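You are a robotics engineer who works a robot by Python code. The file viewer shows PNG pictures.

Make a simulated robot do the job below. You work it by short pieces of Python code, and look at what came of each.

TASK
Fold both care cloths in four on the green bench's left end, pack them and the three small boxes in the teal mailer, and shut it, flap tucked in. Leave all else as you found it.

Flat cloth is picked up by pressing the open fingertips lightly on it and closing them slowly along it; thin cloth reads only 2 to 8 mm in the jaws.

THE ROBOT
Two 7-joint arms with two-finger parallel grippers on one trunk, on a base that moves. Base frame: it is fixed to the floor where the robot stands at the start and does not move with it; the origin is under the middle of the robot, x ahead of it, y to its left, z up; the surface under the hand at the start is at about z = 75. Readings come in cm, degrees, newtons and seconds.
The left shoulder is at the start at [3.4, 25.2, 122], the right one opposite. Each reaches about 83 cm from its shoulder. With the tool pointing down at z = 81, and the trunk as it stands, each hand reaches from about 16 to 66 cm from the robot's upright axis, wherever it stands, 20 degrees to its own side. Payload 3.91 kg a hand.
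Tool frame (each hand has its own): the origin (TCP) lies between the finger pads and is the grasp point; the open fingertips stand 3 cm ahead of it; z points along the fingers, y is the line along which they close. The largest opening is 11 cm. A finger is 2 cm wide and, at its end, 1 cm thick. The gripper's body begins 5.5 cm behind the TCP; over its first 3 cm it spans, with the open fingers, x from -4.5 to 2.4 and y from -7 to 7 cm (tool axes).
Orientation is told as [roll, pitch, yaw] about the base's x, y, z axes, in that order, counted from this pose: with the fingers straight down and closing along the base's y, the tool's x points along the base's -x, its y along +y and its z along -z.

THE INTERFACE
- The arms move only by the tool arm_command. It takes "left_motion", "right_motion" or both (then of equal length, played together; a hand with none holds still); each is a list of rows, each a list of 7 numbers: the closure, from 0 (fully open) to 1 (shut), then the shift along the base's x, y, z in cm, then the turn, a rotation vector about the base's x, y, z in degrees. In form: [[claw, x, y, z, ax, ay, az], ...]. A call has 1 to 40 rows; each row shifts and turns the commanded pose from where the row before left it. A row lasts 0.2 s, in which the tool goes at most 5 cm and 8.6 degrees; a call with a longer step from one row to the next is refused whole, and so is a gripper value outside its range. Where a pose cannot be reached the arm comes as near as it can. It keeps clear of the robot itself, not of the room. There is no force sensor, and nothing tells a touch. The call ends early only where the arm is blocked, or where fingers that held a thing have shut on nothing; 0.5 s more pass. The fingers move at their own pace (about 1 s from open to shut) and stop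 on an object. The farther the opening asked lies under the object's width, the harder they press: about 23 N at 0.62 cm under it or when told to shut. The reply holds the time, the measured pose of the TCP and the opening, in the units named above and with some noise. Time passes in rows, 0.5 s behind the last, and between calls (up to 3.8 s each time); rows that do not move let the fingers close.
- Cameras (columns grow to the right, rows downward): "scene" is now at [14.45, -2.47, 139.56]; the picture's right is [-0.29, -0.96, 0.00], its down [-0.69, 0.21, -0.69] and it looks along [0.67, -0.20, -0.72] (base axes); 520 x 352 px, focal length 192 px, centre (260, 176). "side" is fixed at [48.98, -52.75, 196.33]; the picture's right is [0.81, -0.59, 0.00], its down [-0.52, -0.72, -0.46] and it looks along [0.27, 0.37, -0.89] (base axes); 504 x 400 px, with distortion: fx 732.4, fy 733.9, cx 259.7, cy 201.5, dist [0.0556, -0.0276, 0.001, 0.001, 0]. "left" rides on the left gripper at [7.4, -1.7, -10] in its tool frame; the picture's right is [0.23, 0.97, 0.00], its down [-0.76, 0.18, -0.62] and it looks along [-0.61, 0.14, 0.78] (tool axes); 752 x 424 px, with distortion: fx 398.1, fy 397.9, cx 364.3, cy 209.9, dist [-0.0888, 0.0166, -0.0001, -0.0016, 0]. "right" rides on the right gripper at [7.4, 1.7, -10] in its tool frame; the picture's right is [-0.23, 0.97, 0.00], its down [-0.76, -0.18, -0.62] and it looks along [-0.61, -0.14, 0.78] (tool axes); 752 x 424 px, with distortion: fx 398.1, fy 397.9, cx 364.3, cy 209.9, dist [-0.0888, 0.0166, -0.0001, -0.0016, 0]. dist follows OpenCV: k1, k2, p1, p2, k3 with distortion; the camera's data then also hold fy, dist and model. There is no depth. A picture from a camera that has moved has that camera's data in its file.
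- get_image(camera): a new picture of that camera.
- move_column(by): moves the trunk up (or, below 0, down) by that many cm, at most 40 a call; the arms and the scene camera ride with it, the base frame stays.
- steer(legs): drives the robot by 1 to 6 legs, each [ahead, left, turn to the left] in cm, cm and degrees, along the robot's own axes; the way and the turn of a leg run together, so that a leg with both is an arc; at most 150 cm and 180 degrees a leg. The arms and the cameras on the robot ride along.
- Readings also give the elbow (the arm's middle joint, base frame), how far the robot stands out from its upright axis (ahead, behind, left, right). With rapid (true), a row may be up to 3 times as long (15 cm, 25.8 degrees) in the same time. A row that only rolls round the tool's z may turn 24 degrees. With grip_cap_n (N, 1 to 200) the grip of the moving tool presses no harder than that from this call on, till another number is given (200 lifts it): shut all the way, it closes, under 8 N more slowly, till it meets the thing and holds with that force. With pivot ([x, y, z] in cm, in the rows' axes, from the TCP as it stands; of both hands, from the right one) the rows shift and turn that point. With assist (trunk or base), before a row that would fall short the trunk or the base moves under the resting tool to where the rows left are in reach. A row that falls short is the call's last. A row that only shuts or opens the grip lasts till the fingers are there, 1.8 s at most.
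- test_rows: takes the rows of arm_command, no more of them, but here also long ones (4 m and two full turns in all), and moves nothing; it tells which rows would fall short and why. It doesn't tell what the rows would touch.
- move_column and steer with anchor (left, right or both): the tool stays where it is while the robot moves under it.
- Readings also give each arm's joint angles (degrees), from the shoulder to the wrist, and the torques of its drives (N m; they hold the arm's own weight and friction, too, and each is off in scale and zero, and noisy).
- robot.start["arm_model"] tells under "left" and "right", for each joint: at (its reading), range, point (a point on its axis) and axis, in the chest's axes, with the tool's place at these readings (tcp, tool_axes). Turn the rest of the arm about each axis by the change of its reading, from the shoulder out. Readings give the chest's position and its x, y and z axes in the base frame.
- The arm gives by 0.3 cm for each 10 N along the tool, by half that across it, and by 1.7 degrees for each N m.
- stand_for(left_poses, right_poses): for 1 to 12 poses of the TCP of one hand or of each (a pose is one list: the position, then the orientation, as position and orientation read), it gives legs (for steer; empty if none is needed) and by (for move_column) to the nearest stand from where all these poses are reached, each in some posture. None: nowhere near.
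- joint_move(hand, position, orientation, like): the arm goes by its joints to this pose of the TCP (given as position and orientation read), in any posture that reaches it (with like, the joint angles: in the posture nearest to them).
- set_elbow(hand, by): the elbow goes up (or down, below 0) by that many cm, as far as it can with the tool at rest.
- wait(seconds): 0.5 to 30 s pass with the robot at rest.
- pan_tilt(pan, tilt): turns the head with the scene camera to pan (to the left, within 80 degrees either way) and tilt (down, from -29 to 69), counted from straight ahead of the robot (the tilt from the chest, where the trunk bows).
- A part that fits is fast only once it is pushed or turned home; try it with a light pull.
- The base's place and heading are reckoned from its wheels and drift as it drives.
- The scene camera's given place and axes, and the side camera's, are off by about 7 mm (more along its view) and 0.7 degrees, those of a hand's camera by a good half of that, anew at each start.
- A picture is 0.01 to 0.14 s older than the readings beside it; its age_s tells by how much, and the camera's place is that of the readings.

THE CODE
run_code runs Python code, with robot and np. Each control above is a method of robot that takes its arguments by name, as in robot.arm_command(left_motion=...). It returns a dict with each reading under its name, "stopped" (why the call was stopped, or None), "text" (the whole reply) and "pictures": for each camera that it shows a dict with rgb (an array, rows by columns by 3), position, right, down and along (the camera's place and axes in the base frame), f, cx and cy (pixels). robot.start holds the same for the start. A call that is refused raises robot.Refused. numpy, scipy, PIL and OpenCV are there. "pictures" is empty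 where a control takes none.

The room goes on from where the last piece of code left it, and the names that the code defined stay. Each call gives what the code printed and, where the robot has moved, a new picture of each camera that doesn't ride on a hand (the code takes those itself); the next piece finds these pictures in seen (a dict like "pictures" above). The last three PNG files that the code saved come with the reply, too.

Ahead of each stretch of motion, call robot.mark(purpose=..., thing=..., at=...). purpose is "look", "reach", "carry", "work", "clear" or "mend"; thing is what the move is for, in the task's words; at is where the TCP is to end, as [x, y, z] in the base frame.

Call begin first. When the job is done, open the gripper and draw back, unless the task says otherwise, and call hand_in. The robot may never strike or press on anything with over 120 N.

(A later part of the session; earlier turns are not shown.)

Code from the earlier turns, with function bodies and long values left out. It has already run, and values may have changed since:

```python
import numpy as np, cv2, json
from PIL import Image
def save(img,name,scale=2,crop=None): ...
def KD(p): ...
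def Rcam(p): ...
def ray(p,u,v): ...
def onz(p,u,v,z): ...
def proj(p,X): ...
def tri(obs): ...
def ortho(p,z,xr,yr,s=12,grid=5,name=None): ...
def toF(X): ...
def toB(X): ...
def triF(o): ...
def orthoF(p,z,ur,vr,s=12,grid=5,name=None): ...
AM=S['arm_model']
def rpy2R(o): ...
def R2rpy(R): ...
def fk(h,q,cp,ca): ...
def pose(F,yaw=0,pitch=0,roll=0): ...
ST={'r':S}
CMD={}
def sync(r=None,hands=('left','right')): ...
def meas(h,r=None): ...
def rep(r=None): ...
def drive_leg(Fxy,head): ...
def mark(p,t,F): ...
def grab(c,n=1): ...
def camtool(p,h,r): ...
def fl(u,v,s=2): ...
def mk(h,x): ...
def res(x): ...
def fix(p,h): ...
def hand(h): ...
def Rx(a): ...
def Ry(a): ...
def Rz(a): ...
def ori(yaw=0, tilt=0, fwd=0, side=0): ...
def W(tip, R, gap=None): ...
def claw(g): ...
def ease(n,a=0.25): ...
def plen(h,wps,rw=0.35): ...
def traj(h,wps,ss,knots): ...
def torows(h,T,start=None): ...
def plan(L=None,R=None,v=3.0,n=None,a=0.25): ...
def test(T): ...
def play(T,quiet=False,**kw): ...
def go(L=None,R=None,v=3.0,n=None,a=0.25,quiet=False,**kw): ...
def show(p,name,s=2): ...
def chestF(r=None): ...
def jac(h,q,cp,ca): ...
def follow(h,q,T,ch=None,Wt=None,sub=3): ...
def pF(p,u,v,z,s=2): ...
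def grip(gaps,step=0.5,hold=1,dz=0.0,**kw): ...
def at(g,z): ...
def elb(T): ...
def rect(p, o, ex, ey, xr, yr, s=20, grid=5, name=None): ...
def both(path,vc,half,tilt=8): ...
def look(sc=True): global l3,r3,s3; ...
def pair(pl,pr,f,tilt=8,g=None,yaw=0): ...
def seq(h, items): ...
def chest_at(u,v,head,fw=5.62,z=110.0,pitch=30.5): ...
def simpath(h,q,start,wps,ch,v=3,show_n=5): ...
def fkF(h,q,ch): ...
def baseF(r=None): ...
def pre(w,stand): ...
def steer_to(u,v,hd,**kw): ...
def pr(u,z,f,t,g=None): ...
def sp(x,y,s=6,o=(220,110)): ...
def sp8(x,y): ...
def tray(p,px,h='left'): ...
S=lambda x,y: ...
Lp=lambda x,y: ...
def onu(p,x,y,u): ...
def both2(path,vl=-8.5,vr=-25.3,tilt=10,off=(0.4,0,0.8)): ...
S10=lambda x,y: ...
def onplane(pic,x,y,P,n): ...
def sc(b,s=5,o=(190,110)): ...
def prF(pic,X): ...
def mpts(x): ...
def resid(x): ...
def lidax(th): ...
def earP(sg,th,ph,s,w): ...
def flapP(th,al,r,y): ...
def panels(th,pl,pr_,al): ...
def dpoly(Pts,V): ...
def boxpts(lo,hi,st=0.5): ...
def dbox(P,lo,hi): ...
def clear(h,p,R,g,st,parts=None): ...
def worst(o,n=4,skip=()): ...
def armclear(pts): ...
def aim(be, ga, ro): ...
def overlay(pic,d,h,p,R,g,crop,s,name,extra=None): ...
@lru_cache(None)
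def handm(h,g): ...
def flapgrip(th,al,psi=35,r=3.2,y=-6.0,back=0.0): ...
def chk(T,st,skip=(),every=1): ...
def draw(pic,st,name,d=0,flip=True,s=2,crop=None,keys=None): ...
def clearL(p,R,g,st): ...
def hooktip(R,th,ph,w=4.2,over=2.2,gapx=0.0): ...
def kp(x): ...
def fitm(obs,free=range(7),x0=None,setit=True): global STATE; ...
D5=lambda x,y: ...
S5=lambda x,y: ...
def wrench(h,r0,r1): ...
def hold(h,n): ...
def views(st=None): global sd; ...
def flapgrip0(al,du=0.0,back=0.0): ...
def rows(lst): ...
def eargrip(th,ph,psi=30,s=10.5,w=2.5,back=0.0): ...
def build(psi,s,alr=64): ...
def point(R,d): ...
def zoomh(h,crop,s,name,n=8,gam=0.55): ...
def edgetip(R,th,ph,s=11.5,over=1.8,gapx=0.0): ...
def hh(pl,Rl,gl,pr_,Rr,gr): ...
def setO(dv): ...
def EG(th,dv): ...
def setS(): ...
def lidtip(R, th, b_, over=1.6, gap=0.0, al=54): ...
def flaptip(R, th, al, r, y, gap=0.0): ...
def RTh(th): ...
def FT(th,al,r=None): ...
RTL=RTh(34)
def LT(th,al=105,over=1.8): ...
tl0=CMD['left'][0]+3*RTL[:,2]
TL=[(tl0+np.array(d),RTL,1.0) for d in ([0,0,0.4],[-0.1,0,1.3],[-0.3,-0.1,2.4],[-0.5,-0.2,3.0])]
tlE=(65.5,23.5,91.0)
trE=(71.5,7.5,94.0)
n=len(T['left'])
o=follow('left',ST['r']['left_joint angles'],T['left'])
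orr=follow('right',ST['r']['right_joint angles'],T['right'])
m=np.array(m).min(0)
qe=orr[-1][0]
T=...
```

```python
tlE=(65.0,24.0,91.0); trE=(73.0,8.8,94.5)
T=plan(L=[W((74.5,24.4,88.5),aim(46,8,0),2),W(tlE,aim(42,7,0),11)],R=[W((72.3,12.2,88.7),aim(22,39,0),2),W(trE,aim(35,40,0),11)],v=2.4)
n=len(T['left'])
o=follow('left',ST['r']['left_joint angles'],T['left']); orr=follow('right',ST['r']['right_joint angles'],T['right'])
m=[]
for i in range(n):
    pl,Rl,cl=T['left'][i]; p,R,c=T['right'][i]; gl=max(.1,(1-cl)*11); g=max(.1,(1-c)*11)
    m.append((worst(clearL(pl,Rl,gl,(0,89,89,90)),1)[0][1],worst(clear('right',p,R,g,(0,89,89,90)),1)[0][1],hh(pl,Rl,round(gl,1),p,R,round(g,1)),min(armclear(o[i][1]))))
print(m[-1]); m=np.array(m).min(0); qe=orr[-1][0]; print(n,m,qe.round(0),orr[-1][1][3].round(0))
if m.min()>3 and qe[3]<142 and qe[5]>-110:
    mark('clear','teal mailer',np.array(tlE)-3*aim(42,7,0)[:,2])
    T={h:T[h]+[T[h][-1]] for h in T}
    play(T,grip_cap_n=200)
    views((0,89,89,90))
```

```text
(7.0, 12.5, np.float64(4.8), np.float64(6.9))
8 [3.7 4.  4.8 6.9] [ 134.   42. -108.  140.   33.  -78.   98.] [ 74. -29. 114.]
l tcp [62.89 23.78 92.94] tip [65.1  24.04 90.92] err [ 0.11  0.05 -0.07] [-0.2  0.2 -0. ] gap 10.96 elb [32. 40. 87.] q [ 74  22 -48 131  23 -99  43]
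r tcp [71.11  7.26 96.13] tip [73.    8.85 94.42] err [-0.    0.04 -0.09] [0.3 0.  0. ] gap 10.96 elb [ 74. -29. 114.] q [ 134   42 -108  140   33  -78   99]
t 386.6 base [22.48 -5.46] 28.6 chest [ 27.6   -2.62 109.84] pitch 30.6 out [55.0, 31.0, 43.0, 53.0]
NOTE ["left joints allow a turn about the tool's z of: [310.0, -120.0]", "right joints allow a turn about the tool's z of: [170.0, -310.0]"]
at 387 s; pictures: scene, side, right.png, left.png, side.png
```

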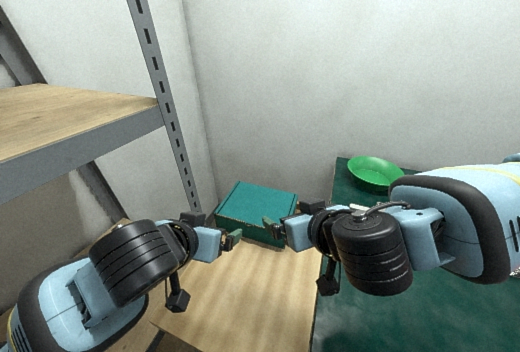

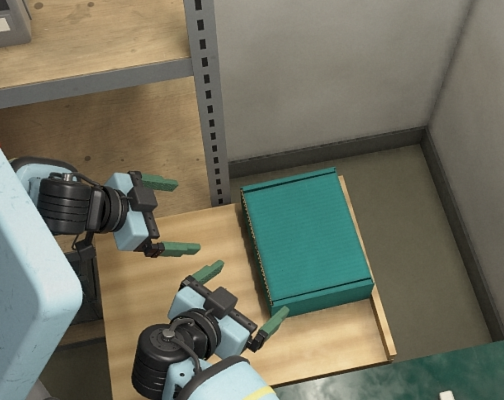

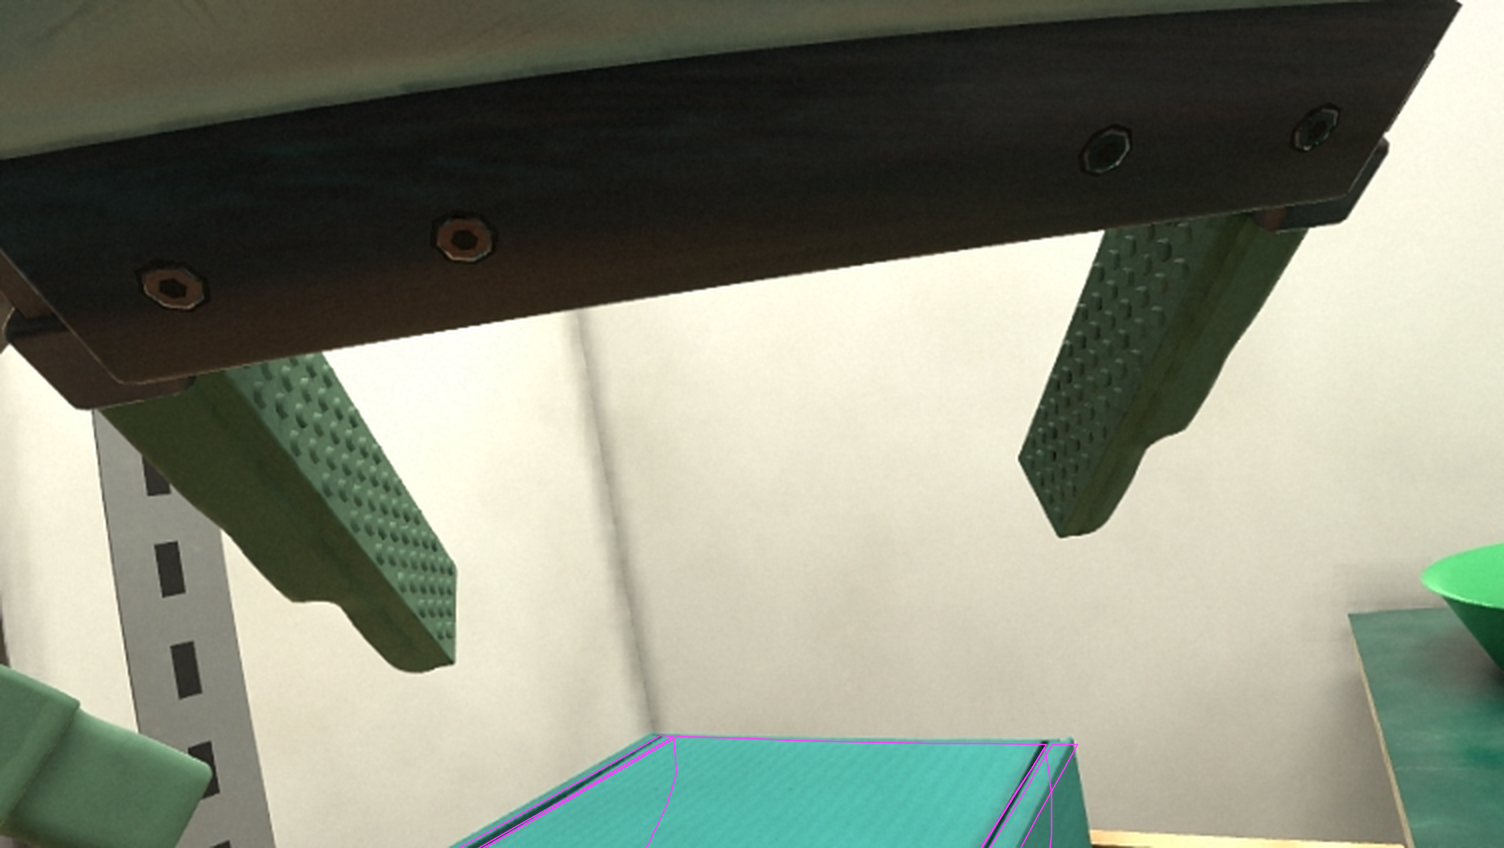

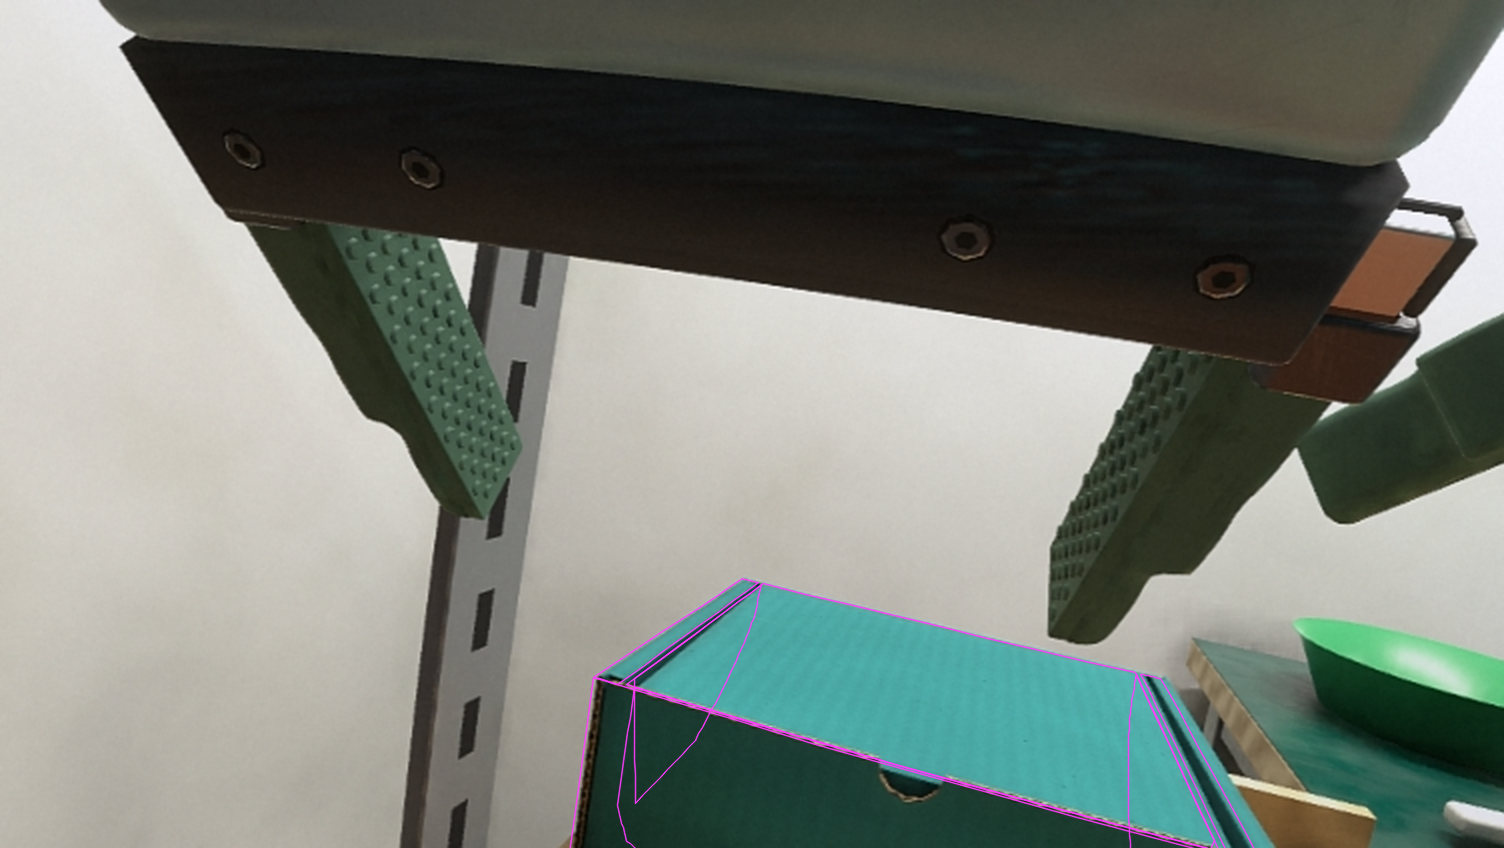

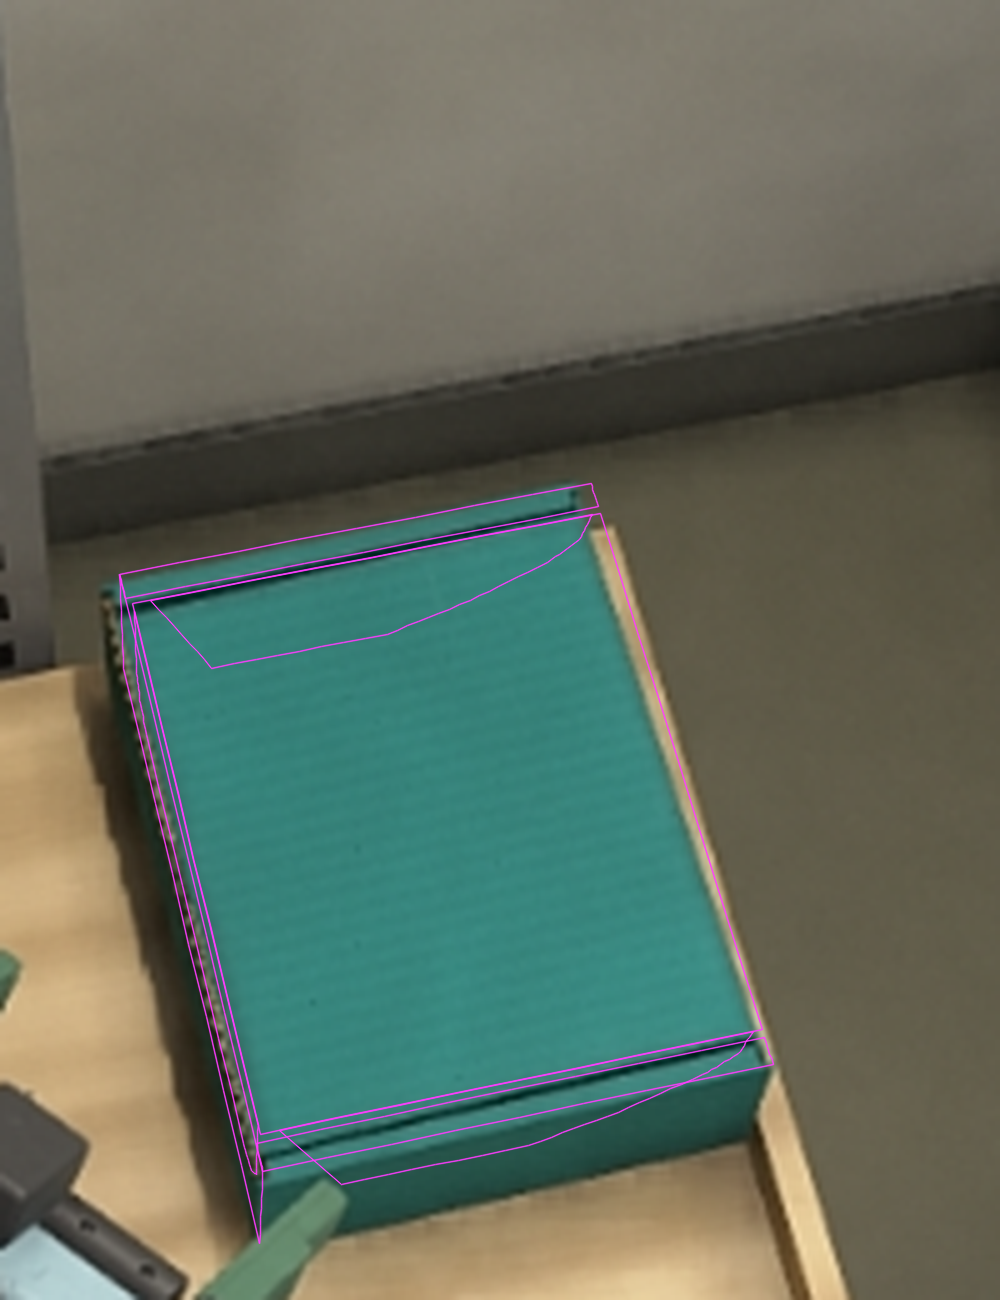

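```python
zoomh('left',(560,540,1320,848),3,'a.png')
ST['r']=robot.wait(seconds=5)
zoomh('left',(560,540,1320,848),3,'b.png')
a=robot.start['pictures']['side']['rgb']; b=grab('side',3)['rgb']
Image.fromarray(np.concatenate([a,b],1).astype(np.uint8)).resize((1512,600),Image.LANCZOS).save('cmp.png')
```

```text
at 392 s; pictures: scene, side, a.png, b.png, cmp.png
```

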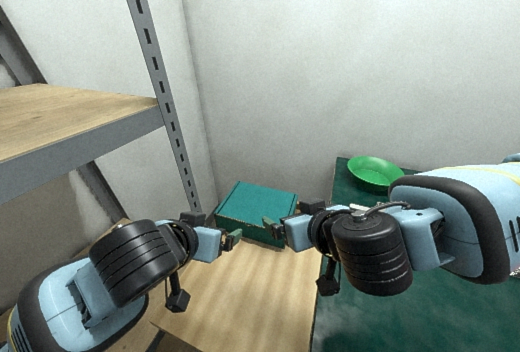

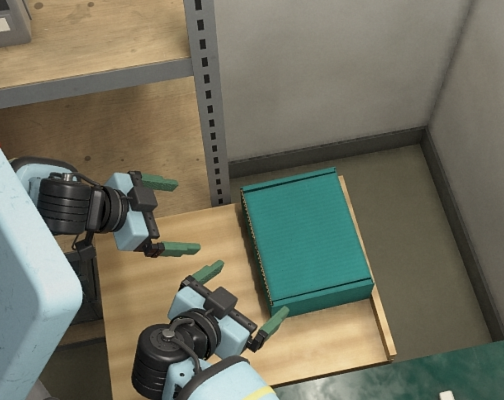

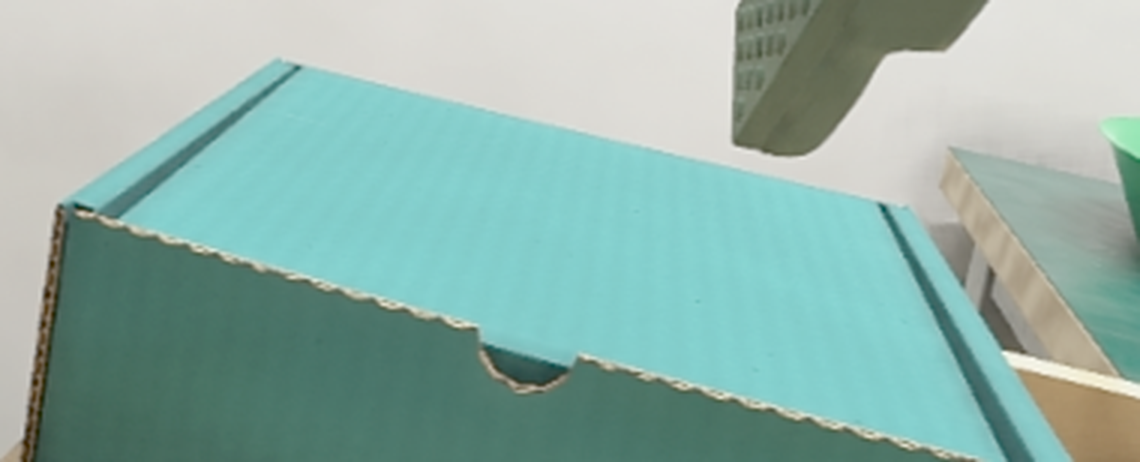

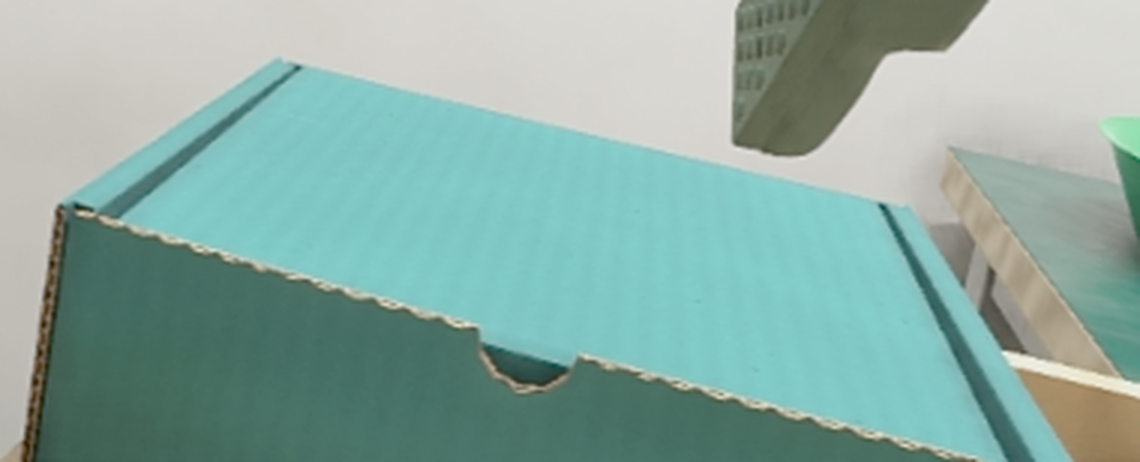

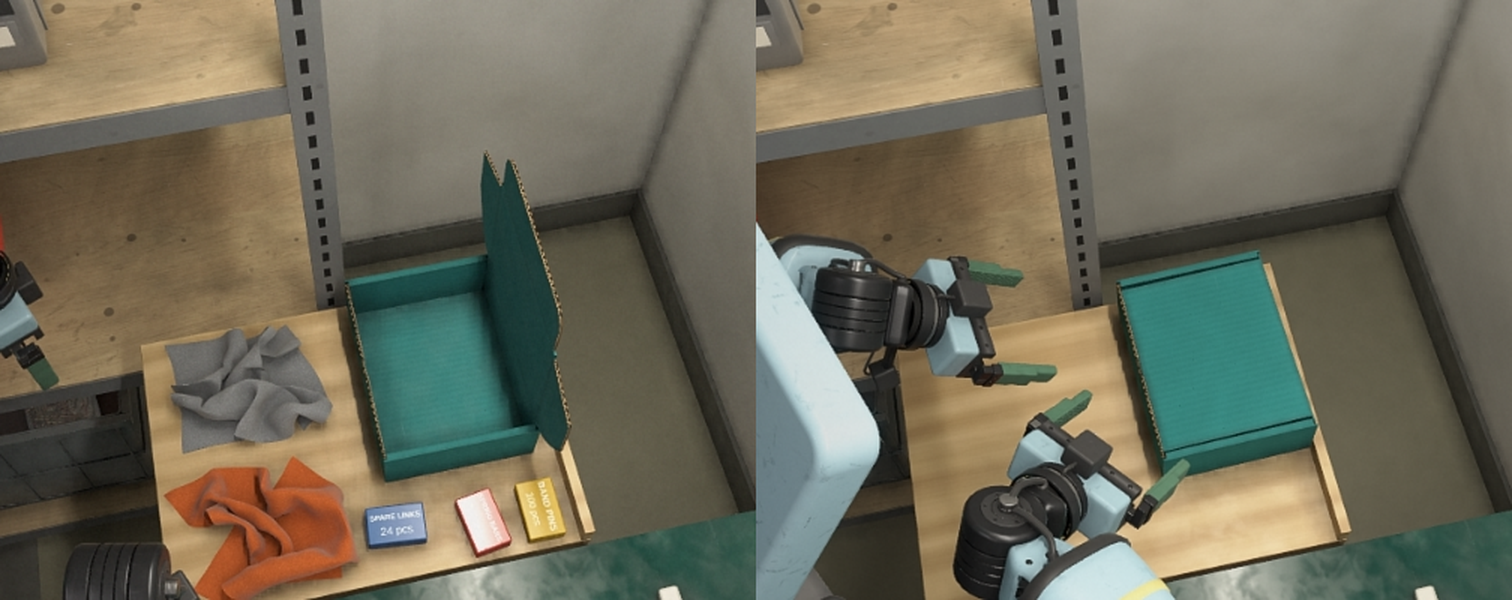

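Request:
hand_in()

```text
Handed in.
```

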